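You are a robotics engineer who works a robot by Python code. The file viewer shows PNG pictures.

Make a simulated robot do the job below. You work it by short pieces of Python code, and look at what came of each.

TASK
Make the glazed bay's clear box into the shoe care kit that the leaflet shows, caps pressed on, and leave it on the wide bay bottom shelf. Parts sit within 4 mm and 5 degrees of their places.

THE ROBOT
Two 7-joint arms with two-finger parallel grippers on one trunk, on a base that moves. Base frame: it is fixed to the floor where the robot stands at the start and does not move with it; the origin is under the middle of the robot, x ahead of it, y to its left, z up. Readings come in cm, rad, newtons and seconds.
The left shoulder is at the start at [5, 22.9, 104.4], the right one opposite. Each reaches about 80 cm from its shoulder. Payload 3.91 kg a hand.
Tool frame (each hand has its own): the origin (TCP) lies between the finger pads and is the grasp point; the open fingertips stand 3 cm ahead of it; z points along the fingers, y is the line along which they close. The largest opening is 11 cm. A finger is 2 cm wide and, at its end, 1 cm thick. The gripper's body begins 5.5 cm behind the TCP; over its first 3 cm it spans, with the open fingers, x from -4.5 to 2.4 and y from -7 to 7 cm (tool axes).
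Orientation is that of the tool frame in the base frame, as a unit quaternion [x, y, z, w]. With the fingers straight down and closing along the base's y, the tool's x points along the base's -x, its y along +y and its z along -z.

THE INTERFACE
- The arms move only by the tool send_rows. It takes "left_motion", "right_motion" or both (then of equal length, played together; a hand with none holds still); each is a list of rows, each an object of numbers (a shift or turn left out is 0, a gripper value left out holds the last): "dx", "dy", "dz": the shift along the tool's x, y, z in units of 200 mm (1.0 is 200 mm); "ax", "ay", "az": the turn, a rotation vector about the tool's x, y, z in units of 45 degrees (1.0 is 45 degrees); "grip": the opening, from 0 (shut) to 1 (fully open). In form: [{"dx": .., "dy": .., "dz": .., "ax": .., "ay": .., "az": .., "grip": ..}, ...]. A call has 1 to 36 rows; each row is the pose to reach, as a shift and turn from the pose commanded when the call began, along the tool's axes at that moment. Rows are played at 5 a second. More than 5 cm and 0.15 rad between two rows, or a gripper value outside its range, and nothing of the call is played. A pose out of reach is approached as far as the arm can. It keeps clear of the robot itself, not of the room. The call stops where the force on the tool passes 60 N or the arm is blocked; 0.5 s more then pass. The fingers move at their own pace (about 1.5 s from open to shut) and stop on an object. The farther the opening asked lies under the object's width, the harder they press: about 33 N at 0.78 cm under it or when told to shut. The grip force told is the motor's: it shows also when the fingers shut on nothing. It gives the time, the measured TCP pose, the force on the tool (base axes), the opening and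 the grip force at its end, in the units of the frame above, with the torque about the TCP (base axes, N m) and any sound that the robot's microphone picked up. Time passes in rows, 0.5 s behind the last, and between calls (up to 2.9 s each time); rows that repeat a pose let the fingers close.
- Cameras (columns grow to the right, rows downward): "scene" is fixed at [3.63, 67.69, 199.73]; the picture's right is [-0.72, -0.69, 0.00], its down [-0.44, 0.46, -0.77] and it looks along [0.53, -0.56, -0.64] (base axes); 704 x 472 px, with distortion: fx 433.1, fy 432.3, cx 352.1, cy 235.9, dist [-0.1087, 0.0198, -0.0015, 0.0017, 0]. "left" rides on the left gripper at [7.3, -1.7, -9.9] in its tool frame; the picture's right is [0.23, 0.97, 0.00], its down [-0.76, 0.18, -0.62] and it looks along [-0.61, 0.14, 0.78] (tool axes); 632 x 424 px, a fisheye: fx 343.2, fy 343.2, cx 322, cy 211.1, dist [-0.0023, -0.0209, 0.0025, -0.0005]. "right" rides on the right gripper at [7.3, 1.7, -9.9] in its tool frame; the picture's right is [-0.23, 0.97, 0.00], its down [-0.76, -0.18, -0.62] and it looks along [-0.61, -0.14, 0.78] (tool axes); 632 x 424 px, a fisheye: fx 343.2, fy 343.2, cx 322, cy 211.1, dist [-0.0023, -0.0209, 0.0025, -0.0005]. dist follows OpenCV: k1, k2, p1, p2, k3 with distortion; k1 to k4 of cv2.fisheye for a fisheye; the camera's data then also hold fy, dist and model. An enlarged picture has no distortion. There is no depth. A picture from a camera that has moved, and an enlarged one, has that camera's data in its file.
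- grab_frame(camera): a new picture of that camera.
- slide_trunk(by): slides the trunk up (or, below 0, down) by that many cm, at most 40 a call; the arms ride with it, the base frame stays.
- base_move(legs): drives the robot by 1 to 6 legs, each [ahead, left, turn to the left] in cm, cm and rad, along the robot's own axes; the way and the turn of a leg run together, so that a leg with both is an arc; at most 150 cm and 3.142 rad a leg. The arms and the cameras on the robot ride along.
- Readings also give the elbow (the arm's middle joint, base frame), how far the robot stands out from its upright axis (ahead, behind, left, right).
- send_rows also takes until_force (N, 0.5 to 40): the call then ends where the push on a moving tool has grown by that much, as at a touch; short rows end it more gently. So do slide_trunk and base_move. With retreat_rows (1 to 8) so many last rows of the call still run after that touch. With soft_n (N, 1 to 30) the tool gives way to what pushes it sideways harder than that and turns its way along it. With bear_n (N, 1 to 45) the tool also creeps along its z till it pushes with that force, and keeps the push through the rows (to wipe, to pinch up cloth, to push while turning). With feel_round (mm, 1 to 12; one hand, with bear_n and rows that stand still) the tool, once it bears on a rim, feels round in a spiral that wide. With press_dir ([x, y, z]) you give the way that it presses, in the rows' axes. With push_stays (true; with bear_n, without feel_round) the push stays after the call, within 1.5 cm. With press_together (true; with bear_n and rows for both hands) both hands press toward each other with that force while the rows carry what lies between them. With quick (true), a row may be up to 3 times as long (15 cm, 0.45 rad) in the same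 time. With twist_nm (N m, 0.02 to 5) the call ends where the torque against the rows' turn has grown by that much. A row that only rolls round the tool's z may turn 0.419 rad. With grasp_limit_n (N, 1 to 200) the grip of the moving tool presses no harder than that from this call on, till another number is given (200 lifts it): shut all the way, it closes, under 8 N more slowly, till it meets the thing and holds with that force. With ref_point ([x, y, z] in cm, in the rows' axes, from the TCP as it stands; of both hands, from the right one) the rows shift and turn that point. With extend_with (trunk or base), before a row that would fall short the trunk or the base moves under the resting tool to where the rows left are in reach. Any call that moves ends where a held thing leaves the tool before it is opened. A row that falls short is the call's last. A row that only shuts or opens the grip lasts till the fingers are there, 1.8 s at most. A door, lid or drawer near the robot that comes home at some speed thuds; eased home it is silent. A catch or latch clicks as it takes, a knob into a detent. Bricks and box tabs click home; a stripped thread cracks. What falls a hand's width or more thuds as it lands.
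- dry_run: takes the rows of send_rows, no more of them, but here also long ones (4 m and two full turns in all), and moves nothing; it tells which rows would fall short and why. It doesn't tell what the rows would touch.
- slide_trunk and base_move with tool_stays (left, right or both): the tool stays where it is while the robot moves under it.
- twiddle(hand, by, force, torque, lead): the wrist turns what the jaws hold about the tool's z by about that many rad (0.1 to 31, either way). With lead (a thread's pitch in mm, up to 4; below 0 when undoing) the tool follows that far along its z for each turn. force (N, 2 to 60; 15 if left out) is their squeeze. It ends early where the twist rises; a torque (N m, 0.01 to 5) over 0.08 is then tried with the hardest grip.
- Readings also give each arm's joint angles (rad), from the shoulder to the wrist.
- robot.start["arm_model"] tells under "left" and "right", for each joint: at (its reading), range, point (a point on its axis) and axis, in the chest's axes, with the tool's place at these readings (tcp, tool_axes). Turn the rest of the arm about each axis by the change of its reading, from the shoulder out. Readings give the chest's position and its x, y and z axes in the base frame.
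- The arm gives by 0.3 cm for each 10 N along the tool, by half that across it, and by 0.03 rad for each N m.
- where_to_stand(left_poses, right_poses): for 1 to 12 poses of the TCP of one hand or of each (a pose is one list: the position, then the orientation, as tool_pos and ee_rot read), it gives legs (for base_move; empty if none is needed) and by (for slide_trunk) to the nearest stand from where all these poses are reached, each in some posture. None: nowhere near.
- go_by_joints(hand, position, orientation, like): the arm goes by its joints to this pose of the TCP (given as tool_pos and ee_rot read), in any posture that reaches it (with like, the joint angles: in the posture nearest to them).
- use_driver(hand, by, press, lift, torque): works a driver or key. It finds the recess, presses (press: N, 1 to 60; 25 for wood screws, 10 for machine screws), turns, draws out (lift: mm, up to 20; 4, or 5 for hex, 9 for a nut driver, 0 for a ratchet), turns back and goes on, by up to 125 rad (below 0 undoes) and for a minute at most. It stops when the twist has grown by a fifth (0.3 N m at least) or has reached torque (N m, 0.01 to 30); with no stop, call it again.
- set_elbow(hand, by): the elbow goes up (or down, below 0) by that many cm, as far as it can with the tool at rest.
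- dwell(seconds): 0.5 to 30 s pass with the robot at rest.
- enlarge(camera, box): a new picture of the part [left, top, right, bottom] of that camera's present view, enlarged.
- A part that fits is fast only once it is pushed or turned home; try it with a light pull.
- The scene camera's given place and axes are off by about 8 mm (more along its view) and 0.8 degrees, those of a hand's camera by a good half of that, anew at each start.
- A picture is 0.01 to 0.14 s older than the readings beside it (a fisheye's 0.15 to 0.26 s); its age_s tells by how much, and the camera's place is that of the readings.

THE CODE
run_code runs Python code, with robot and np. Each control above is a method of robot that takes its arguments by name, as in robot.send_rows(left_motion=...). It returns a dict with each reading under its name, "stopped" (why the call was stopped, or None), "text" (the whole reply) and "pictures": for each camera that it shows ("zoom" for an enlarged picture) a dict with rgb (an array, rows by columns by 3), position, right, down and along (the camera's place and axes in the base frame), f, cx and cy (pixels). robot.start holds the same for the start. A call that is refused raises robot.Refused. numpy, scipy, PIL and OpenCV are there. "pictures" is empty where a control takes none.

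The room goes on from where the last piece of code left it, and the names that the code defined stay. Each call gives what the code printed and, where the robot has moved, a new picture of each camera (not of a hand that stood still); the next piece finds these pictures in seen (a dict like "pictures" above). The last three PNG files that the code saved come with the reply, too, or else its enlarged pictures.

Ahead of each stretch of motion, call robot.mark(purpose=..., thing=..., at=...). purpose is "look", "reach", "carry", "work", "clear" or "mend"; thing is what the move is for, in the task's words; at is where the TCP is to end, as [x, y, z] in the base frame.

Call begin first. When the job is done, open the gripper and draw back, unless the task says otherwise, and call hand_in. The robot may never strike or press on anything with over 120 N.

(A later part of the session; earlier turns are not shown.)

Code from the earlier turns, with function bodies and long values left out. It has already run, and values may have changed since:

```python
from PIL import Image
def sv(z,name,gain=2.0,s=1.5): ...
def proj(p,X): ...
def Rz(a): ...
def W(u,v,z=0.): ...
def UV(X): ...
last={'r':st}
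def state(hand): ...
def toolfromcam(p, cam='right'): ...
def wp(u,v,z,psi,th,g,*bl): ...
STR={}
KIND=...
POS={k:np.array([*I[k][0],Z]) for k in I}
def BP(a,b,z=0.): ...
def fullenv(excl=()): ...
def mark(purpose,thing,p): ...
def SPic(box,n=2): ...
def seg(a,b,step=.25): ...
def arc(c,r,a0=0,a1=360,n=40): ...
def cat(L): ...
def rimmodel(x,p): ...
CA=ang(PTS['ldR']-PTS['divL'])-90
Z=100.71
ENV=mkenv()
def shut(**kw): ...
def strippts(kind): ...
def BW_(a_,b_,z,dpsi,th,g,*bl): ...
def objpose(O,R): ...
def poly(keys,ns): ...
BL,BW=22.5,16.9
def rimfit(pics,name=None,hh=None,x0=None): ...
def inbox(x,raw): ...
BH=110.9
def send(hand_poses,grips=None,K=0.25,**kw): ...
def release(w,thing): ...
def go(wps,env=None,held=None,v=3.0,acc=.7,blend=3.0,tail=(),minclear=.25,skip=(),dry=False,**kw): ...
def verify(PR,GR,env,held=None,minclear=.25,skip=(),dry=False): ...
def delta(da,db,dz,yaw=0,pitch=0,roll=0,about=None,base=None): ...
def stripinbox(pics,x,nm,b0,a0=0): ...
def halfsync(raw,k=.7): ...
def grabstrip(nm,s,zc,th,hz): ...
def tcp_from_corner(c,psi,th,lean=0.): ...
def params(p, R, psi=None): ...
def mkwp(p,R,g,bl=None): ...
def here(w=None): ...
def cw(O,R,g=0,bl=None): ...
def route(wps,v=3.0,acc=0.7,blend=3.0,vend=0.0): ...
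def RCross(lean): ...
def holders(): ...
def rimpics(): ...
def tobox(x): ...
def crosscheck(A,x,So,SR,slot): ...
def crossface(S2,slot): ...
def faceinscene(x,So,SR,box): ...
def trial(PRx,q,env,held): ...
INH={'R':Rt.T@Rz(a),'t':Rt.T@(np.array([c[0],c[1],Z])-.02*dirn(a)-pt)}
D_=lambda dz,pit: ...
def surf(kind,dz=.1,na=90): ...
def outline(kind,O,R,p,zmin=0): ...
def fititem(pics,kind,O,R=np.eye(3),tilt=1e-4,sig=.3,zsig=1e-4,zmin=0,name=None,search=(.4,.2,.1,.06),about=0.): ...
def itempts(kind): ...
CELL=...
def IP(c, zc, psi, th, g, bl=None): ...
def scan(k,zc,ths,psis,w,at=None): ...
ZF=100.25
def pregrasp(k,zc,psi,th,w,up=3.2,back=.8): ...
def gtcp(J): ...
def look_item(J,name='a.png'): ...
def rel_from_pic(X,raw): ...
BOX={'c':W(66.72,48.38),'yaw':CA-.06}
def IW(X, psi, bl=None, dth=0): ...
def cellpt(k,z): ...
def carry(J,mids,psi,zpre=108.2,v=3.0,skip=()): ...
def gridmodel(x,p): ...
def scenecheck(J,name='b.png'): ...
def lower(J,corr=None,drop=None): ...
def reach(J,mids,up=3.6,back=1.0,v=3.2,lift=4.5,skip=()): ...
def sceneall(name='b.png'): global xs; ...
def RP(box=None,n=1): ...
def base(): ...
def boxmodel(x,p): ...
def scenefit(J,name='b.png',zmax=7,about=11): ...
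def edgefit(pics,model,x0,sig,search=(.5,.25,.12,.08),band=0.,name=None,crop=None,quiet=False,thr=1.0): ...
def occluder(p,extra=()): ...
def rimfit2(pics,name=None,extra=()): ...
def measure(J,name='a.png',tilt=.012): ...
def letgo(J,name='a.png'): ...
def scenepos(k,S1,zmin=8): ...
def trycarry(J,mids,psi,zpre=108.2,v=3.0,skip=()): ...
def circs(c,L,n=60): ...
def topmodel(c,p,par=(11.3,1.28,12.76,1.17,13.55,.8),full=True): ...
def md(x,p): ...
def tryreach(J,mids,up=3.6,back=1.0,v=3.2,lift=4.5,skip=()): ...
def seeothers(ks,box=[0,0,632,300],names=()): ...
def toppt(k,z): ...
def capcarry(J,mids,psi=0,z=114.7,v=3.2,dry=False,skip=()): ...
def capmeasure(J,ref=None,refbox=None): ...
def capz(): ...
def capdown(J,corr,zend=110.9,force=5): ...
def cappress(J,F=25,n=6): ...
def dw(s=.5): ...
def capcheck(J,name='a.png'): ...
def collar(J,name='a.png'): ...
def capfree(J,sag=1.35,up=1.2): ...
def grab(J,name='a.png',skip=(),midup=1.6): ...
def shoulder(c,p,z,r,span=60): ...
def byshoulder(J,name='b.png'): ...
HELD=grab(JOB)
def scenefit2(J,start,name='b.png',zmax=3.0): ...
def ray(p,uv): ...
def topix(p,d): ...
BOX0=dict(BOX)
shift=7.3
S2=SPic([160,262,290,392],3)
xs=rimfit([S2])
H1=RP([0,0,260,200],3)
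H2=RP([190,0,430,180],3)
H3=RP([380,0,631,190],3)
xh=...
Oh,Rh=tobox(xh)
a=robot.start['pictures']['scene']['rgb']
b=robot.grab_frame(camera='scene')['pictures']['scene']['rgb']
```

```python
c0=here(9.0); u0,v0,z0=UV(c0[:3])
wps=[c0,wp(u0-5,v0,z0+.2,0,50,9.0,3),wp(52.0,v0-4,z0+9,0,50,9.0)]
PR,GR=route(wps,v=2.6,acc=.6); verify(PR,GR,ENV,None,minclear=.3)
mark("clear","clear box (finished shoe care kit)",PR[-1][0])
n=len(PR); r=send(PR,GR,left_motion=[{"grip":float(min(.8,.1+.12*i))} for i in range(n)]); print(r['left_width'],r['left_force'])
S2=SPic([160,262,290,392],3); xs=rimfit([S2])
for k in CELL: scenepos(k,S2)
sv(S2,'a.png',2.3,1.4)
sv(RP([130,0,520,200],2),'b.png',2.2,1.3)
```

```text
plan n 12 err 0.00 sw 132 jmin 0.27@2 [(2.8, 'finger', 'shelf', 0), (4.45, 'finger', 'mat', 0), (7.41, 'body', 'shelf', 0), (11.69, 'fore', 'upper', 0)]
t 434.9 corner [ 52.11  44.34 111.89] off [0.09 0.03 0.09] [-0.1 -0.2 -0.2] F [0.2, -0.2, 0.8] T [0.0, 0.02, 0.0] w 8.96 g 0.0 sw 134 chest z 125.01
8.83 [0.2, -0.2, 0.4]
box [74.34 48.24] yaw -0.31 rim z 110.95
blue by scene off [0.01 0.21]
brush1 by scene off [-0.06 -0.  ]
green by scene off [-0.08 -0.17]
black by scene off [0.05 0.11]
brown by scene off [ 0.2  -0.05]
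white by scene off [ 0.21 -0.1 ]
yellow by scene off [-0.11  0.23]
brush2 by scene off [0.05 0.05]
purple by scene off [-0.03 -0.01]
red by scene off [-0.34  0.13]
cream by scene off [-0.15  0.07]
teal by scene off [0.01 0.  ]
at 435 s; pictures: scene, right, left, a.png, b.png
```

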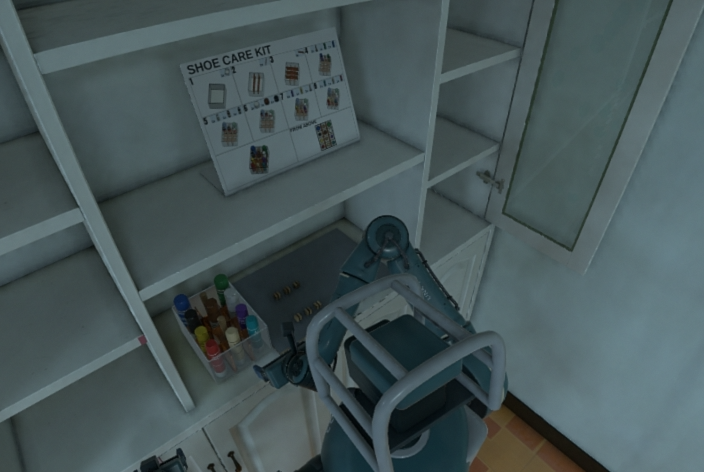

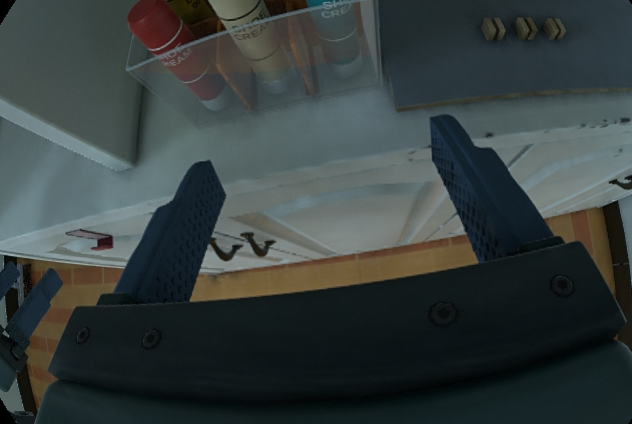

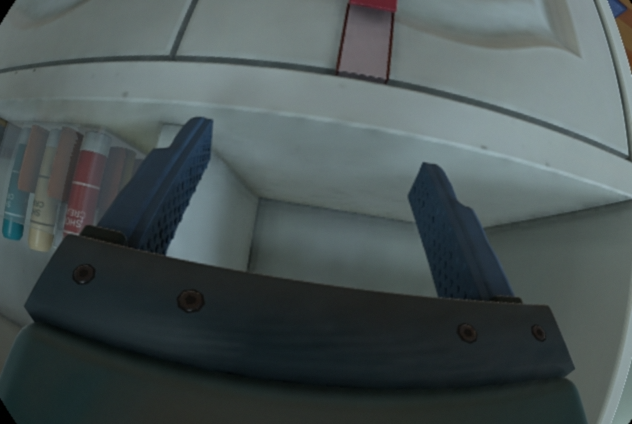

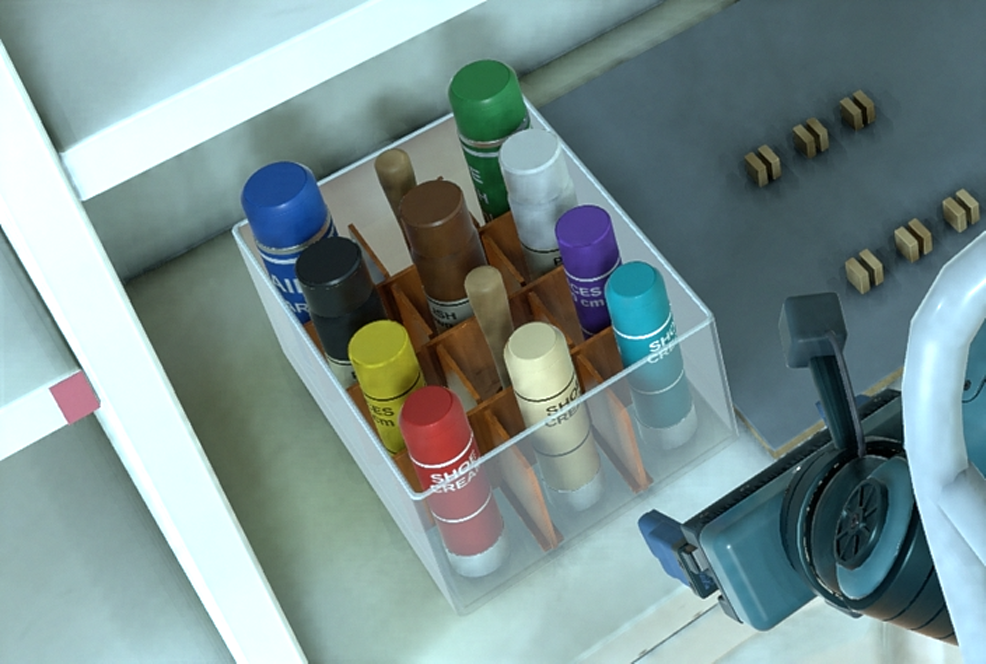

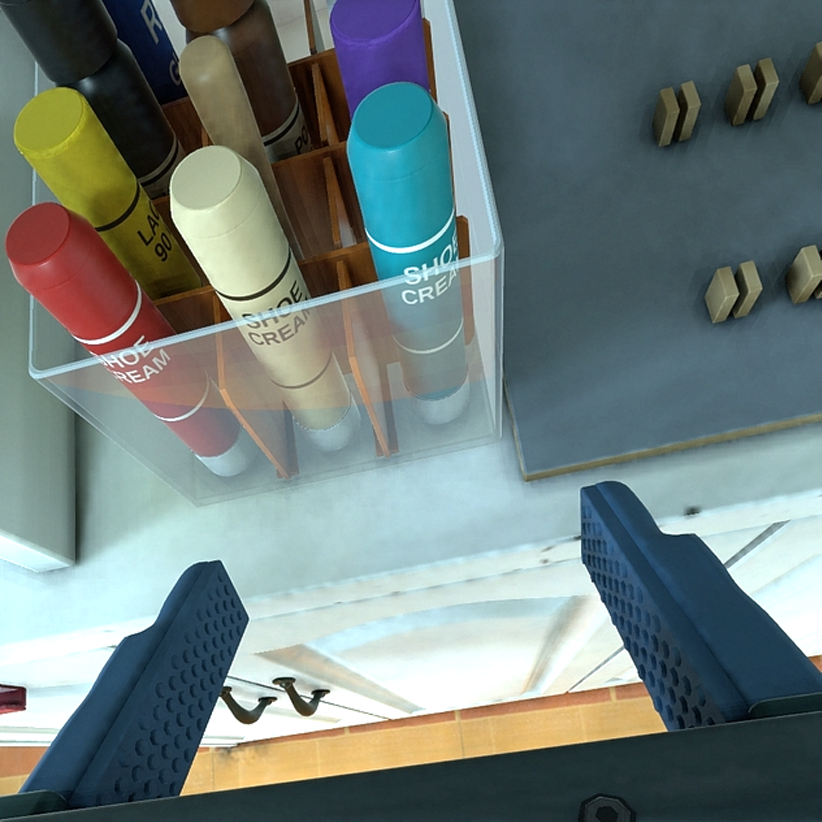

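```python
H1=RP([100,0,270,140],4); H2=RP([200,0,400,130],4); H4=RP([60,0,460,60],3)
for p in(H1,H2,H4): p['hide']=occluder(p)
xh=edgefit([H1,H2,H4],rimmodel,[*BOX['c'][:2],BOX['yaw'],BL,BW,BH],[.4,.3,1,.001,.001,.2],band=.27,search=(.5,.3,.15,.08),name='a.png')
print(UV([xh[0],xh[1],0]),xh[2]-CA,xh[5]); Oh,Rh=tobox(xh)
for k,p,nm in(('red',H1,'b.png'),('cream',H2,None),('teal',H2,None)):
    for zs in(1e-4,.15):
        O,_=fititem([p],'cream',Oh+Rh@[*CELL[k],ZF],name=nm,search=(.3,.15,.08,.05),zsig=zs); print(k,zs,(((O-Oh)@Rh)-[*CELL[k],ZF]).round(2))
S3=SPic([190,325,250,392],4); Os,Rs=tobox(xs)
for k in('red','cream'):
    c=Os+Rs@[*CELL[k],ZF+111-xs[5]]; P,T=outline('cream',c,np.eye(3),S3); m=P[:,2]<1.5
    y=edgefit([S3],lambda y,p:(P[m]+c+[y[0],y[1],0],T[m]),[0,0],[.3,.3],search=(.35,.2,.1,.06),quiet=True,name='c.png' if k=='red' else None,thr=.5); print(k,'scene, base only',(np.r_[y,0]@Rs)[:2].round(2))
```

```text
fit [ 78.686  40.262  -6.429  22.5    16.9   111.23 ] n [31, 30, 103]
[73.994 48.347  0.   ] -0.3664167602657713 111.22968608677407
red 0.0001 [-0.37  0.06 -0.  ]
red 0.15 [-0.26  0.14 -0.07]
cream 0.0001 [0.1  0.17 0.  ]
cream 0.15 [0.03 0.15 0.11]
teal 0.0001 [0.28 0.02 0.  ]
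teal 0.15 [0.21 0.02 0.13]
red scene, base only [-0.11  0.09]
cream scene, base only [0.03 0.04]
at 435 s; pictures: a.png, b.png, c.png
```

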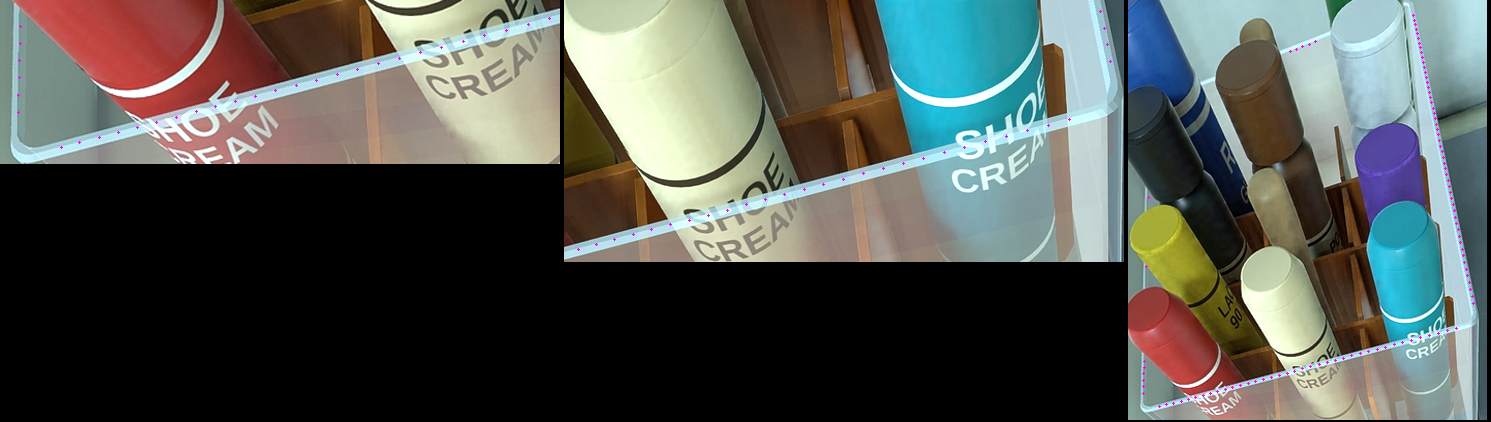

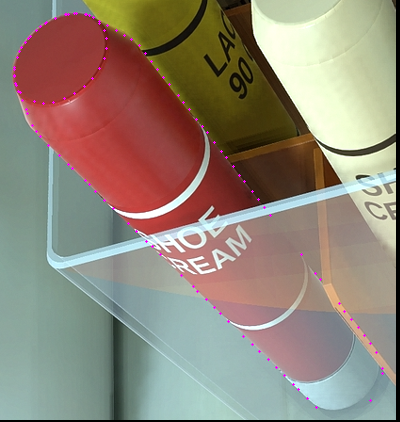

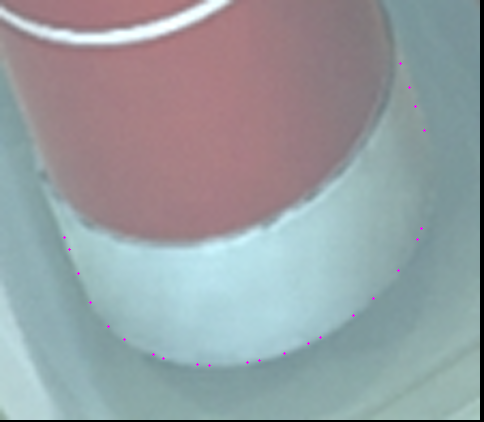

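```python
def sides(c,p,r,z0,z1):
    d=(c-p['position'])[:2]; D=np.linalg.norm(d); d/=D; n=np.array([-d[1],d[0]]); s=r/D; out=[]
    for sg in(1,-1):
        q=c[:2]+r*(sg*n*np.sqrt(1-s*s)-d*s); out.append(seg([*q,c[2]+z0],[*q,c[2]+z1],.15))
    return cat(out),np.r_[n,0]
def azim(p,O,R,k,z0,z1,name=None,start=(0,0)):
    c=O+R@[*(np.array(CELL[k])+start),ZF]; (P,T),n=sides(c,p,1.565,z0,z1); h=len(P)//2; sg=np.r_[np.ones(h),-np.ones(len(P)-h)][:,None]
    y=edgefit([p],lambda y,pp:(P+n*y[0]+sg*n*y[1],T),[0,0],[.3,.05],search=(.2,.1,.05,.03),quiet=True,name=name,thr=.6); nb=(n@R)[:2]
    v=y[0]+nb@start; print(k,'normal',nb.round(2),'offset %.3f'%v,'dr %.3f'%y[1]); return nb,v
for p in(H1,H2,H4): p.pop('hide',None)
res={}
for k,p,st in(('red',H1,(-.2,.12)),('cream',H2,(0,.08)),('teal',H2,(.08,0))):
    a1=azim(p,Oh,Rh,k,8.5,12.3,'a.png' if k=='red' else None,st)
    a2=azim(S2 if k=='teal' else S3,Os+[0,0,111-xs[5]],Rs,k,8.5,12.3,'b.png' if k=='red' else None,st)
    print(k,'=>',np.linalg.solve([a1[0],a2[0]],[a1[1],a2[1]]).round(2))
Lz=robot.enlarge(camera='left',box=[0,105,150,255]); sv(list(Lz['pictures'].values())[0],'c.png',2.0,1.3)
```

```text
red normal [-0.55  0.84] offset 0.247 dr -0.012
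red normal [0.19 0.98] offset 0.058 dr 0.001
red => [-0.28  0.11]
cream normal [-0.31  0.95] offset 0.128 dr 0.001
cream normal [0.27 0.96] offset 0.019 dr 0.001
cream => [-0.19  0.07]
teal normal [-0.  1.] offset 0.020 dr 0.001
teal normal [0.34 0.94] offset 0.011 dr -0.012
teal => [-0.02  0.02]
at 435 s; pictures: a.png, b.png, c.png
```

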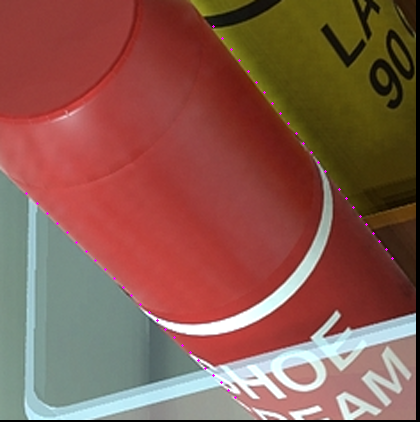

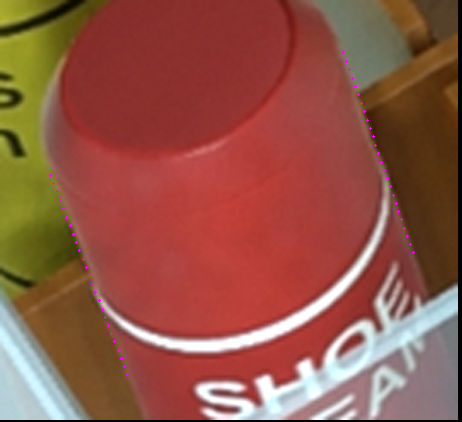

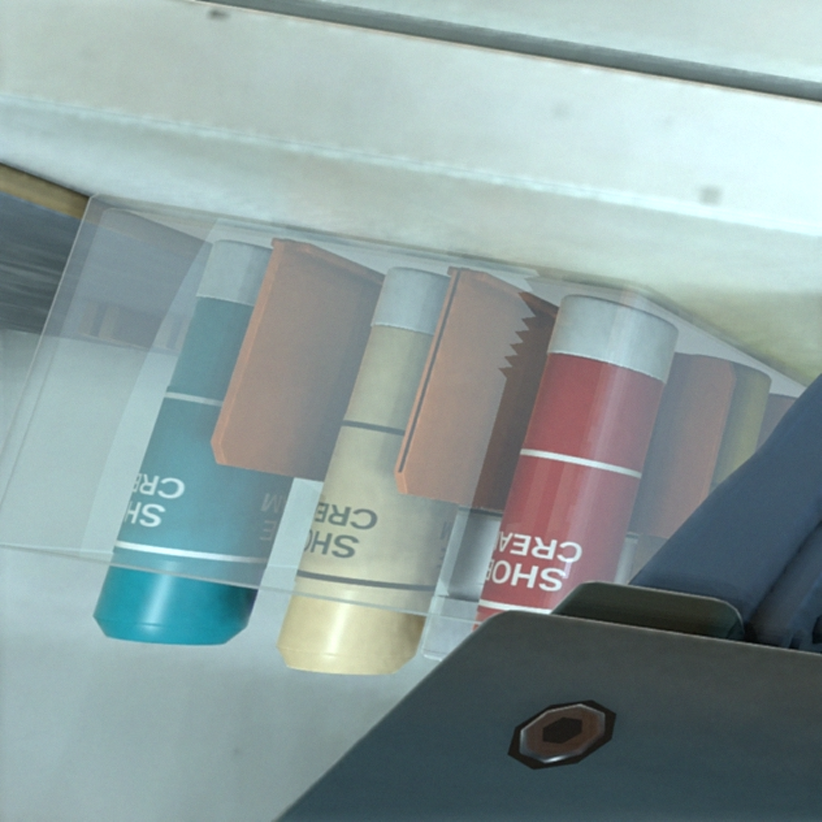

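```python
BOX['c']=np.r_[W(74.28,48.40,0)[:2],BOX0['c'][2]]; BOX['yaw']=CA-.33
offs=dict(blue=(0,.2),brush1=(-.05,0),green=(-.08,-.15),black=(.05,.1),brown=(.2,-.05),white=(.2,-.1),yellow=(-.1,.23),brush2=(.05,.05),purple=(0,0),red=(-.3,.12),cream=(-.15,.07),teal=(0,0))
for k in CELL: POS[k]=BP(*(np.array(CELL[k])+offs[k]),ZF)
for k in list(STR): v=list(STR[k]); v[0]=np.r_[BP(*(((np.r_[v[0][:2],0.]-BOX0['c']*[1,1,0])@Rz(BOX0['yaw']))[:2]))[:2],v[0][2:]] ; STR[k]=tuple(v)
JOB=dict(k='red',zc=11.15,psi=0,th=50,w=4.1,thing='red shoe cream tube (3 mm off its place)')
mark("mend",JOB['thing'],gtcp(JOB))
go([here(9.0),wp(58.5,51.5,116.0,0,50,4.6,5),pregrasp('red',11.15,0,50,4.1,3.4,.5)],fullenv(),v=3.0)
def where(k,name='a.png'):
    A=rimpics()+[RP([150,200,560,320])]; x=rimfit2(A,name='b.png'); G=RP([210,20,430,300],2); Oh,Rh=tobox(x)
    O,Ro=fititem([G],KIND[k],Oh+Rh@[*(np.array(CELL[k])+offs[k]),ZF],name=name,search=(.25,.12,.06,.04)); q=(O-Oh)@Rh; print(k,'off',(q[:2]-CELL[k]).round(2)); return O,G,q[:2]-CELL[k]
O,G,off=where('red')
```

```text
plan n 12 err 0.00 sw 131 jmin 0.23@2 [(1.34, 'finger', 'red0', 11), (1.75, 'finger', 'cream0', 10), (3.75, 'body', 'divL', 11), (3.8, 'finger', 'wL', 11), (4.13, 'finger', 'wF', 8), (4.97, 'finger', 'yellow0', 11)]
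t 437.8 corner [ 65.61  54.35 114.96] off [ 0.21 -0.02  0.16] [ 0.2 -0.   0.2] F [0.1, 0.1, -0.3] T [0.01, 0.01, 0.02] w 4.2 g 0.2 sw 130 chest z 124.94
box [74.37 48.33] yaw -0.28 rim z 110.92
red off [-0.19  0.08]
at 438 s; pictures: scene, right, b.png, a.png
```

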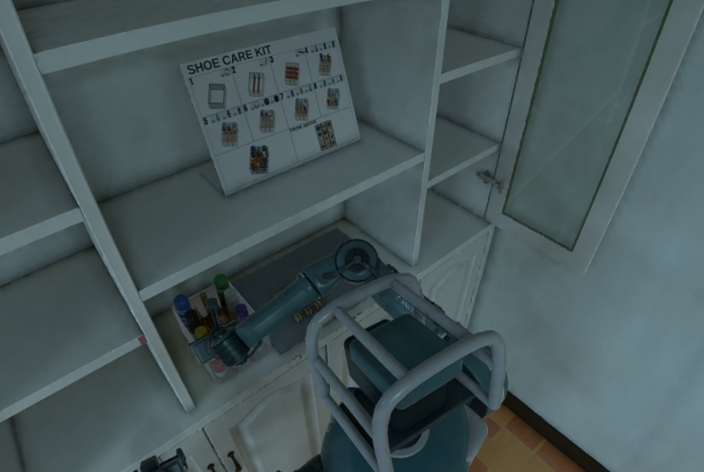

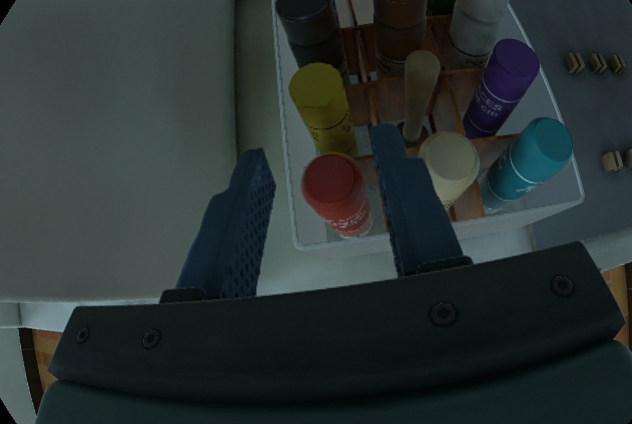

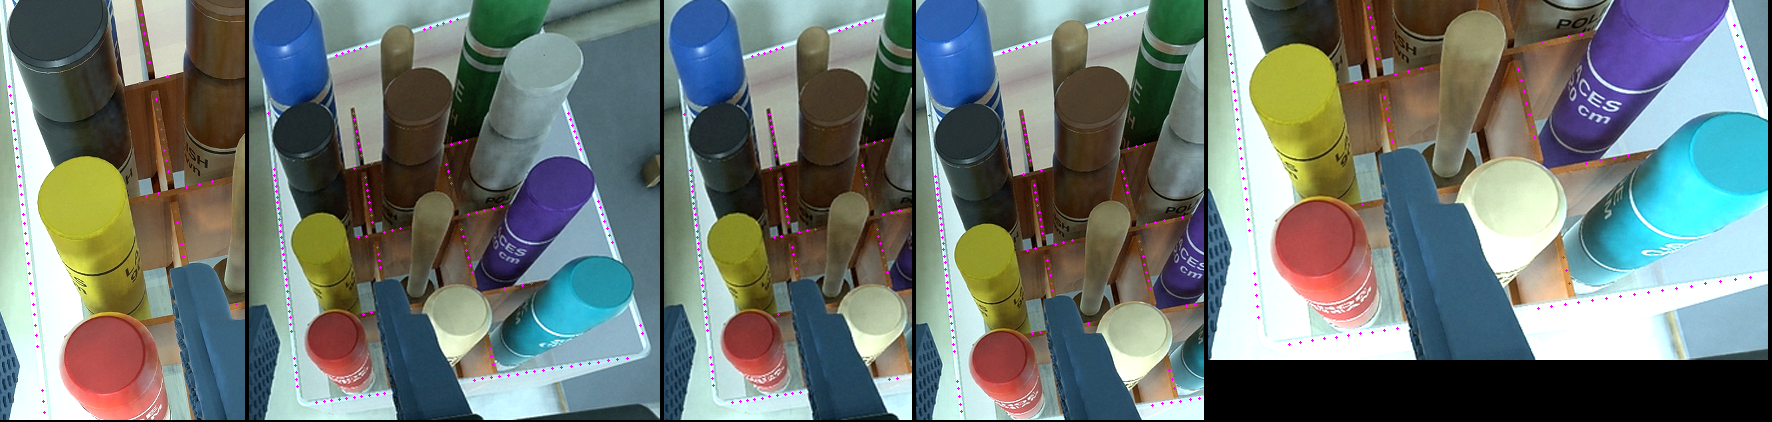

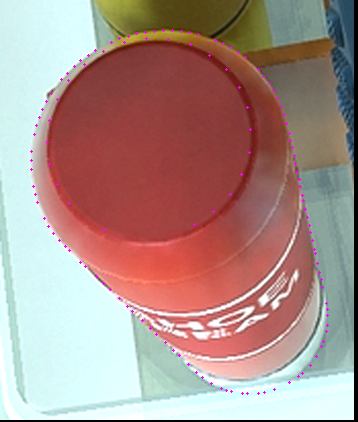

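```python
Ga=RP([270,130,400,265],4); Gb=RP([440,100,600,240],3); Gc=RP([262,20,380,150],3)
Ga['mask']=np.zeros(Ga['rgb'].shape[:2],bool)
for p in(Ga,Gb,Gc): p['hide']=occluder(p)
xh=edgefit([Ga,Gb,Gc],rimmodel,[*W(74.37,48.33,0)[:2],CA-.28,BL,BW,110.92],[.3,.3,.5,.001,.001,.2],band=.27,search=(.25,.15,.08),name='a.png'); Oh,Rh=tobox(xh)
print(UV([xh[0],xh[1],0]),xh[2]-CA,xh[5])
for k,p,H_,rt,nm in(('red',Ga,13.3,1.17,'b.png'),('teal',Gb,13.3,1.17,None),('yellow',Gc,12.65,1.42,'c.png')):
    c=Oh+Rh@[*(np.array(CELL[k])+offs[k]),ZF+H_]
    y=edgefit([p],lambda y,pp:arc(c+[y[0],y[1],0],rt+y[2],n=60),[0,0,0],[.2,.2,.05],search=(.18,.1,.05,.03),quiet=True,name=nm,thr=.5); print(k,(((c+[y[0],y[1],0]-Oh)@Rh)[:2]-CELL[k]).round(2),'dr %.2f'%y[2])
```

```text
fit [ 79.048  40.15   -6.306  22.5    16.9   110.859] n [17, 27, 23]
[74.365 48.274  0.   ] -0.24360832683200773 110.8594466708963
red [-0.25  0.11] dr 0.05
teal [0.06 0.03] dr 0.02
yellow [-0.1   0.26] dr 0.07
at 438 s; pictures: a.png, b.png, c.png
```

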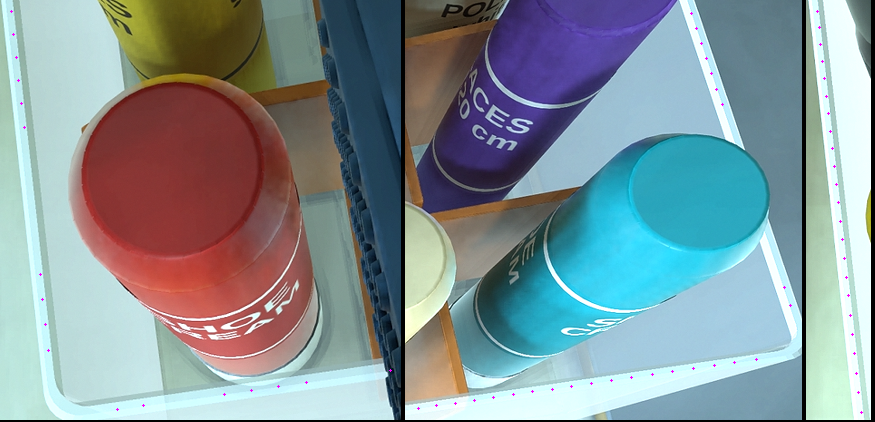

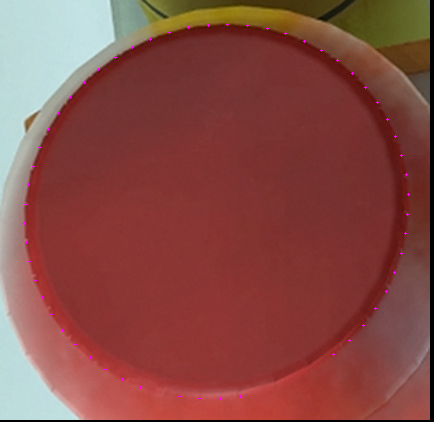

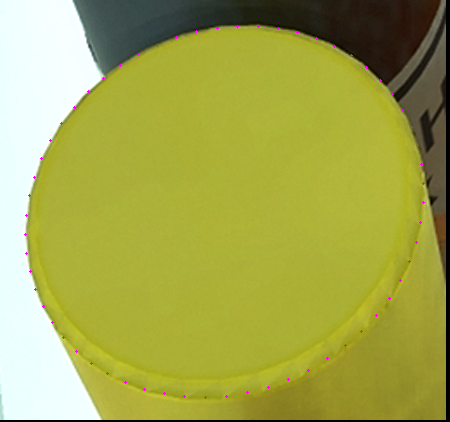

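```python
def regrip(J,O,G,shift):
    global Z,HELD
    Z0=Z; Z=ZF
    try:
        J['seen']=np.r_[O[:2],ZF]; J['pic']=G
        HELD=grab(J,skip=[('finger','wL')])
    finally: Z=Z0
    PR=poly([delta(0,0,.3),delta(*shift,.35)],[2,3]); mark("mend",J['thing'],PR[-1][0]-[0,0,.35]); send(PR,K=0)
def inhand(J):
    k=J['k']; Ga=RP([262,120,400,270],3); A=[RP([262,130,400,285],3),RP([440,60,631,250],2),RP([240,0,380,150],2)]; pt,Rt=toolfromcam(Ga['raw'])
    for p in A: p['hide']=occluder(p)
    xh=edgefit(A,rimmodel,[*W(74.33,48.33,0)[:2],CA-.27,BL,BW,110.92],[.3,.3,.3,.001,.001,.15],band=.27,search=(.35,.2,.1,.08),quiet=True,name='b.png'); Oh,Rh=tobox(xh); print('box',UV([xh[0],xh[1],0]).round(2),round(xh[2]-CA,2),round(xh[5],2))
    O,Ro=fititem([Ga],KIND[k],pt+Rt@INH['t'],Rt@INH['R'],tilt=.03,sig=.15,zsig=.08,search=(.3,.15,.08,.05),name='a.png',about=12); q=(O-Oh)@Rh; ax=(Ro[:,2]@Rh)[:2]
    print('base',(q[:2]-CELL[k]).round(2),'top',(q[:2]+ax*12.5-CELL[k]).round(2),'z %.2f'%q[2],'lean',np.degrees(ax).round(1))
JOB['zc']=11.05
regrip(JOB,Oh+Rh@[*(np.array(CELL['red'])+[-.25,.11]),ZF],Ga,(.27,-.11)); inhand(JOB)
```

```text
plan n 6 err 0.00 sw 130 jmin 0.21@2 [(0.45, 'finger', 'red0', 3), (1.09, 'finger', 'cream0', 5), (1.99, 'finger', 'wF', 5), (3.18, 'finger', 'yellow0', 4), (3.67, 'finger', 'L1', 5), (3.74, 'body', 'divL', 2)]
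t 439.9 corner [ 65.96  54.42 111.31] off [ 0.03  0.05 -0.  ] [ 0.2 -0.   0.2] F [0.1, 0.2, -0.1] T [0.0, 0.01, 0.02] w 2.96 g 33.4 sw 131 chest z 124.9
in hand: axis off centre 0.07, behind corner 0.32, base below corner 11.04
t 441.1 corner [ 66.09  54.22 111.62] off [-0.12 -0.05 -0.04] [ 0.1 -0.   0.2] F [0.9, 1.0, -0.8] T [-0.01, 0.03, 0.02] w 2.96 g 33.0 sw 131 chest z 124.9
box [74.19 48.3   0.  ] -0.28 110.98
base [0.13 0.07] top [ 0.06 -0.  ] z 100.62 lean [-0.3 -0.3]
at 441 s; pictures: scene, right, b.png, a.png
```

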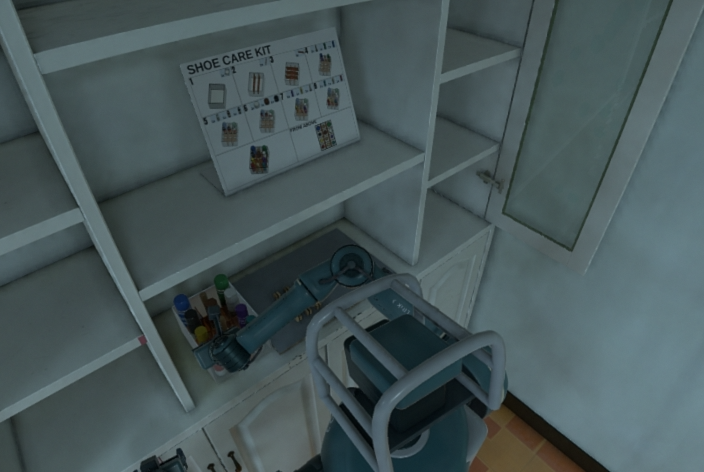

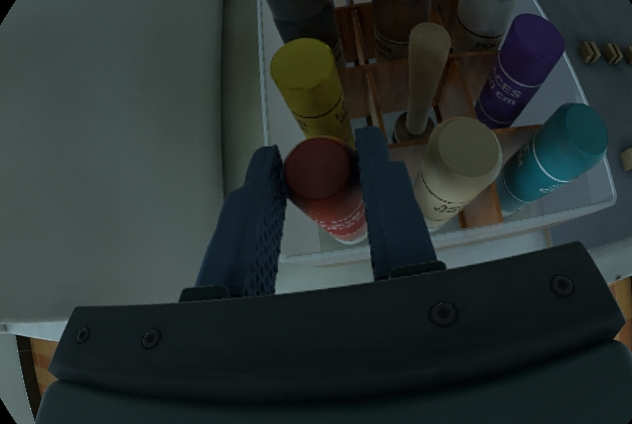

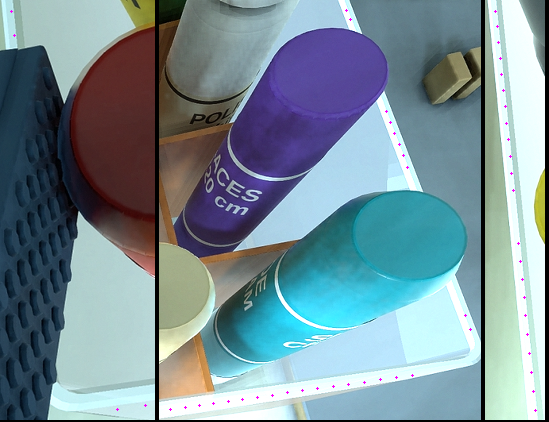

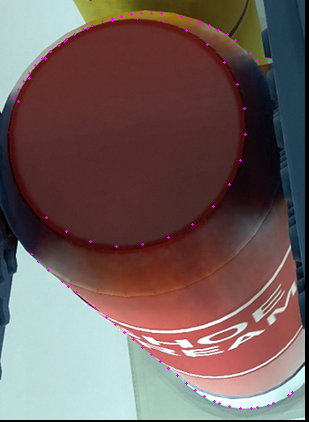

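```python
PR=poly([delta(-.03,-.02,-1.0)],[7]); r=send(PR,until_force=3); z=(state('right')[0]+state('right')[1]@INH['t'])[2]; print('base z',z)
def tops(ks):
    A=[RP([262,130,400,285],3),RP([440,60,631,250],2),RP([240,0,380,150],2)]
    for p in A: p['hide']=occluder(p)
    xh=edgefit(A,rimmodel,[*W(74.3,48.33,0)[:2],CA-.27,BL,BW,110.92],[.3,.3,.3,.001,.001,.15],band=.27,search=(.35,.2,.1,.08),quiet=True); Oh,Rh=tobox(xh); print('box',UV([xh[0],xh[1],0]).round(2),round(xh[2]-CA,2),round(xh[5],2)); out={}
    for k,nm in zip(ks,('a.png','b.png','c.png')):
        H_,rt={'cream':(13.3,1.2),'lace':(12.65,1.47)}[KIND[k]]; c=Oh+Rh@[*(np.array(CELL[k])+offs[k]),ZF+H_]; uv=proj(RP(),c); p=RP([int(uv[0]-45),max(0,int(uv[1]-45)),int(uv[0]+45),int(uv[1]+45)],3)
        y=edgefit([p],lambda y,pp:arc(c+[y[0],y[1],0],rt+y[2],n=60),[0,0,0],[.2,.2,.03],search=(.18,.1,.05,.03),quiet=True,name=nm,thr=.5); o=((c+[y[0],y[1],0]-Oh)@Rh)[:2]-CELL[k]; print(k,o.round(2),'dr %.2f'%y[2]); out[k]=(c+[y[0],y[1],-H_],p,o)
    return out
if r['stopped'] and abs(z-ZF)<.4:
    release(4.1,JOB['thing']); offs['red']=(0.03,0.03); POS['red']=BP(*CELL['red'],ZF); T_=tops(['red','yellow'])
```

```text
t 442.9 corner [ 66.24  54.14 111.2 ] off [ 0.05 -0.11  0.54] [-0.1 -0.3  0.1] F [-0.4, 1.1, -0.8] T [0.01, 0.01, 0.02] w 2.96 g 32.6 sw 131 chest z 124.89
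  >> stopped in row 6 (right hand): the force on the tool changed by as much as was asked; the commanded pose now lies on the row's line, as far along as the tool got
base z 100.1608538292361
t 443.4 corner [ 66.25  54.13 111.19] off [ 0.01 -0.01 -0.01] [0. 0. 0.] F [-0.2, 0.3, -1.0] T [0.02, -0.03, -0.03] w 4.07 g 0.1 sw 131 chest z 124.9
box [74.11 48.35  0.  ] -0.27 111.0
red [ 0.03 -0.06] dr 0.01
yellow [-0.1   0.26] dr 0.02
at 443 s; pictures: scene, right, a.png, b.png
```

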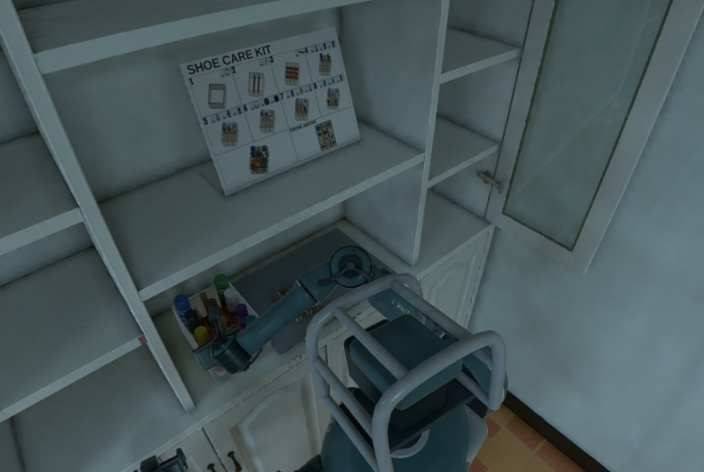

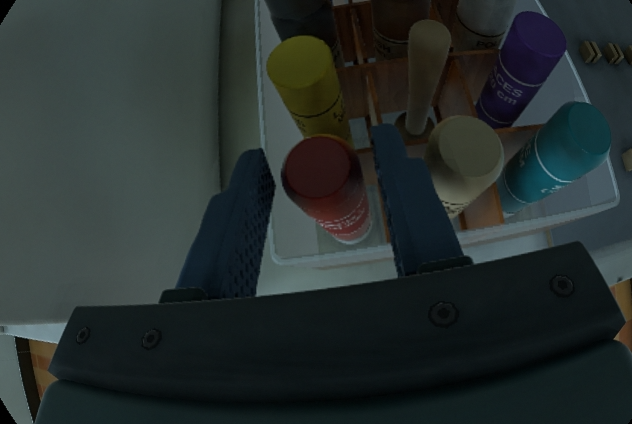

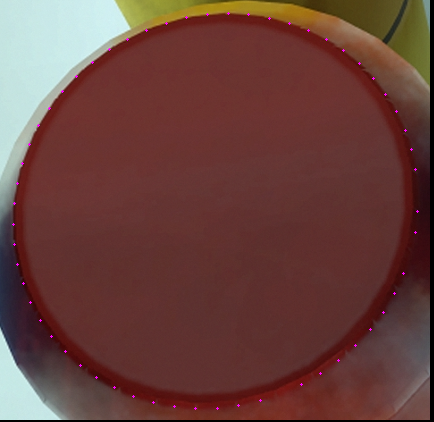

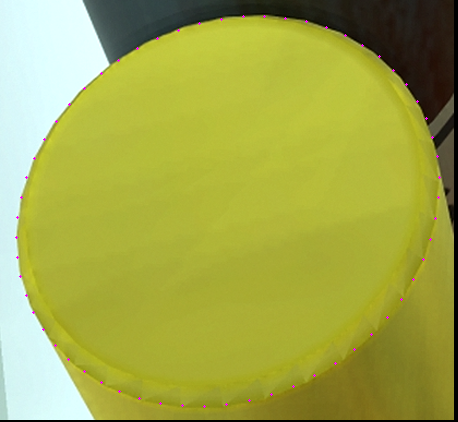

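```python
c0=here(4.1); u0,v0,z0=UV(c0[:3])
wps=[c0,wp(u0-.8,v0,z0+4.4,0,50,4.1,2.2),wp(52.0,v0-11,z0+4.4,0,50,9.0)]
PR,GR=route(wps,v=3.0,acc=.7); verify(PR,GR,fullenv(),None,minclear=.15,skip=[('finger','wL')])
mark("clear","finished shoe care kit",PR[-1][0]); r=send(PR,GR)
S2=SPic([160,262,290,392],3); xs=rimfit([S2])
for k in CELL: scenepos(k,S2)
sv(S2,'a.png',2.3,1.4)
Lz=robot.enlarge(camera='scene',box=[235,138,285,180]); sv(list(Lz['pictures'].values())[0],'b.png',1.8,1.0)
```

```text
plan n 14 err 0.00 sw 133 jmin 0.22@2 [(0.34, 'finger', 'red0', 2), (0.8, 'finger', 'cream0', 0), (2.2, 'finger', 'wF', 0), (2.84, 'finger', 'yellow0', 0), (3.73, 'finger', 'L1', 0), (3.93, 'finger', 'brush21', 0)]
t 446.9 corner [ 51.91  43.22 115.76] off [-0.09  0.09  0.16] [ 0.1 -0.  -0.2] F [0.3, 0.0, -0.4] T [-0.01, 0.04, -0.01] w 8.97 g 0.0 sw 133 chest z 124.95
box [74.33 48.24] yaw -0.31 rim z 110.95
blue by scene off [0.01 0.21]
brush1 by scene off [-0.05 -0.  ]
green by scene off [-0.08 -0.17]
black by scene off [0.05 0.11]
brown by scene off [ 0.2  -0.05]
white by scene off [ 0.21 -0.1 ]
yellow by scene off [-0.11  0.23]
brush2 by scene off [0.05 0.05]
purple by scene off [-0.03 -0.01]
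red by scene off [-0.06 -0.05]
cream by scene off [-0.15  0.07]
teal by scene off [0.02 0.  ]
at 447 s; pictures: scene, right, a.png, b.png
```

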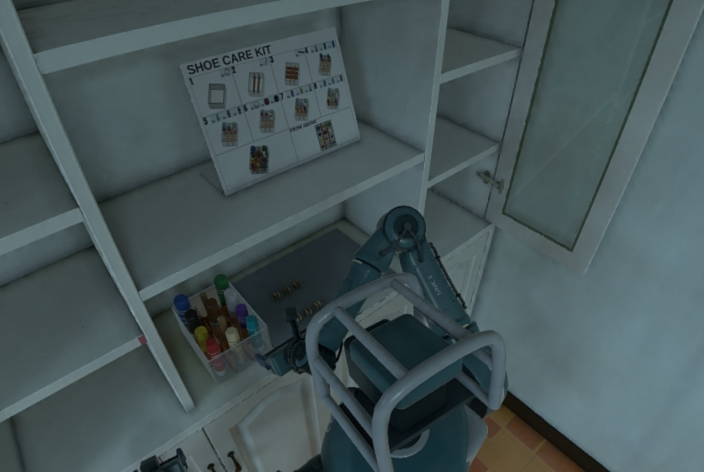

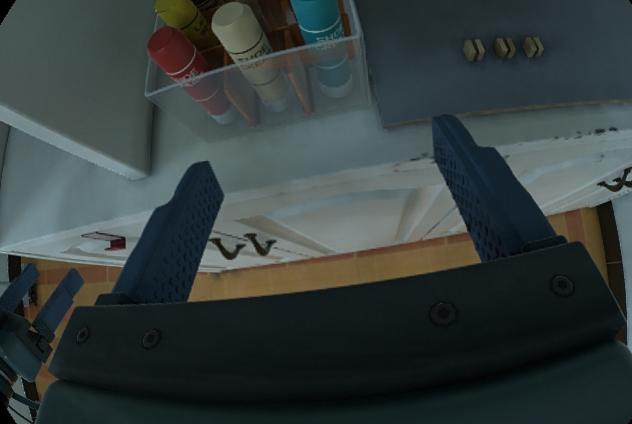

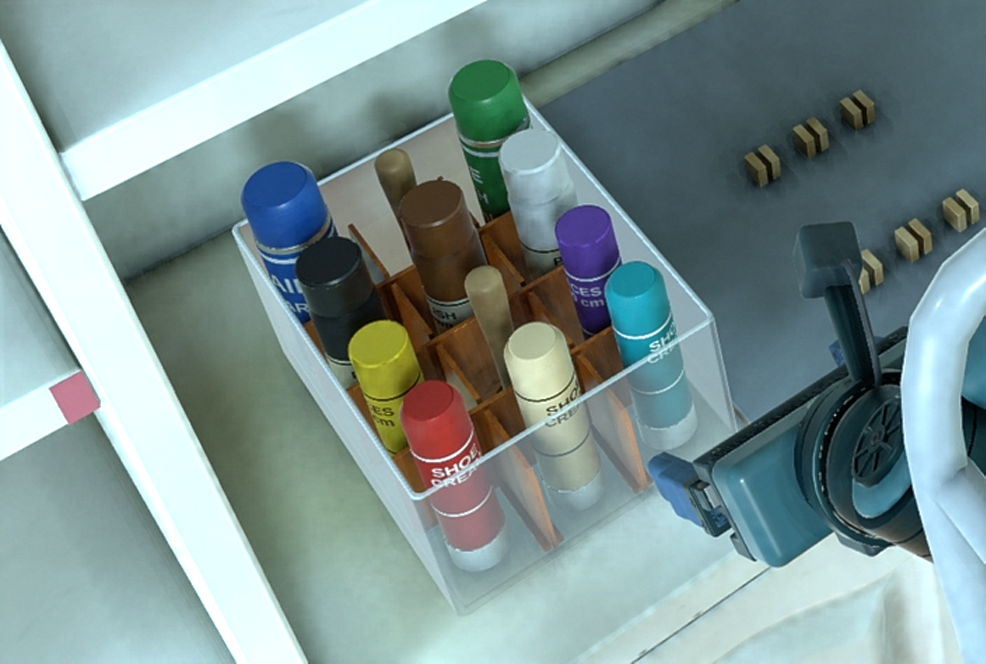

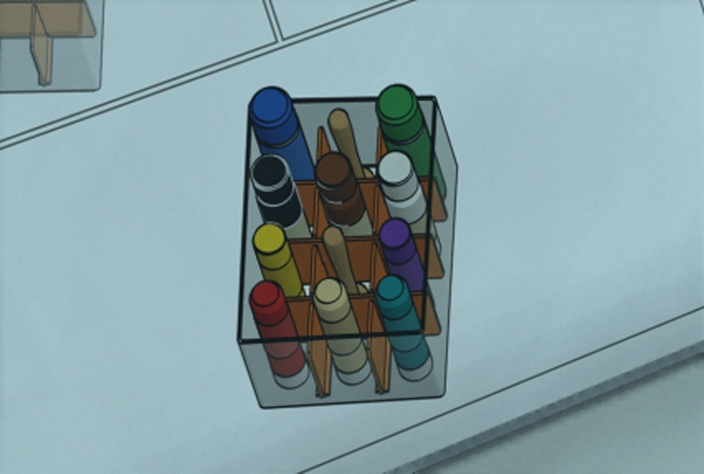

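Request:
hand_in()

```text
Handed in.
```

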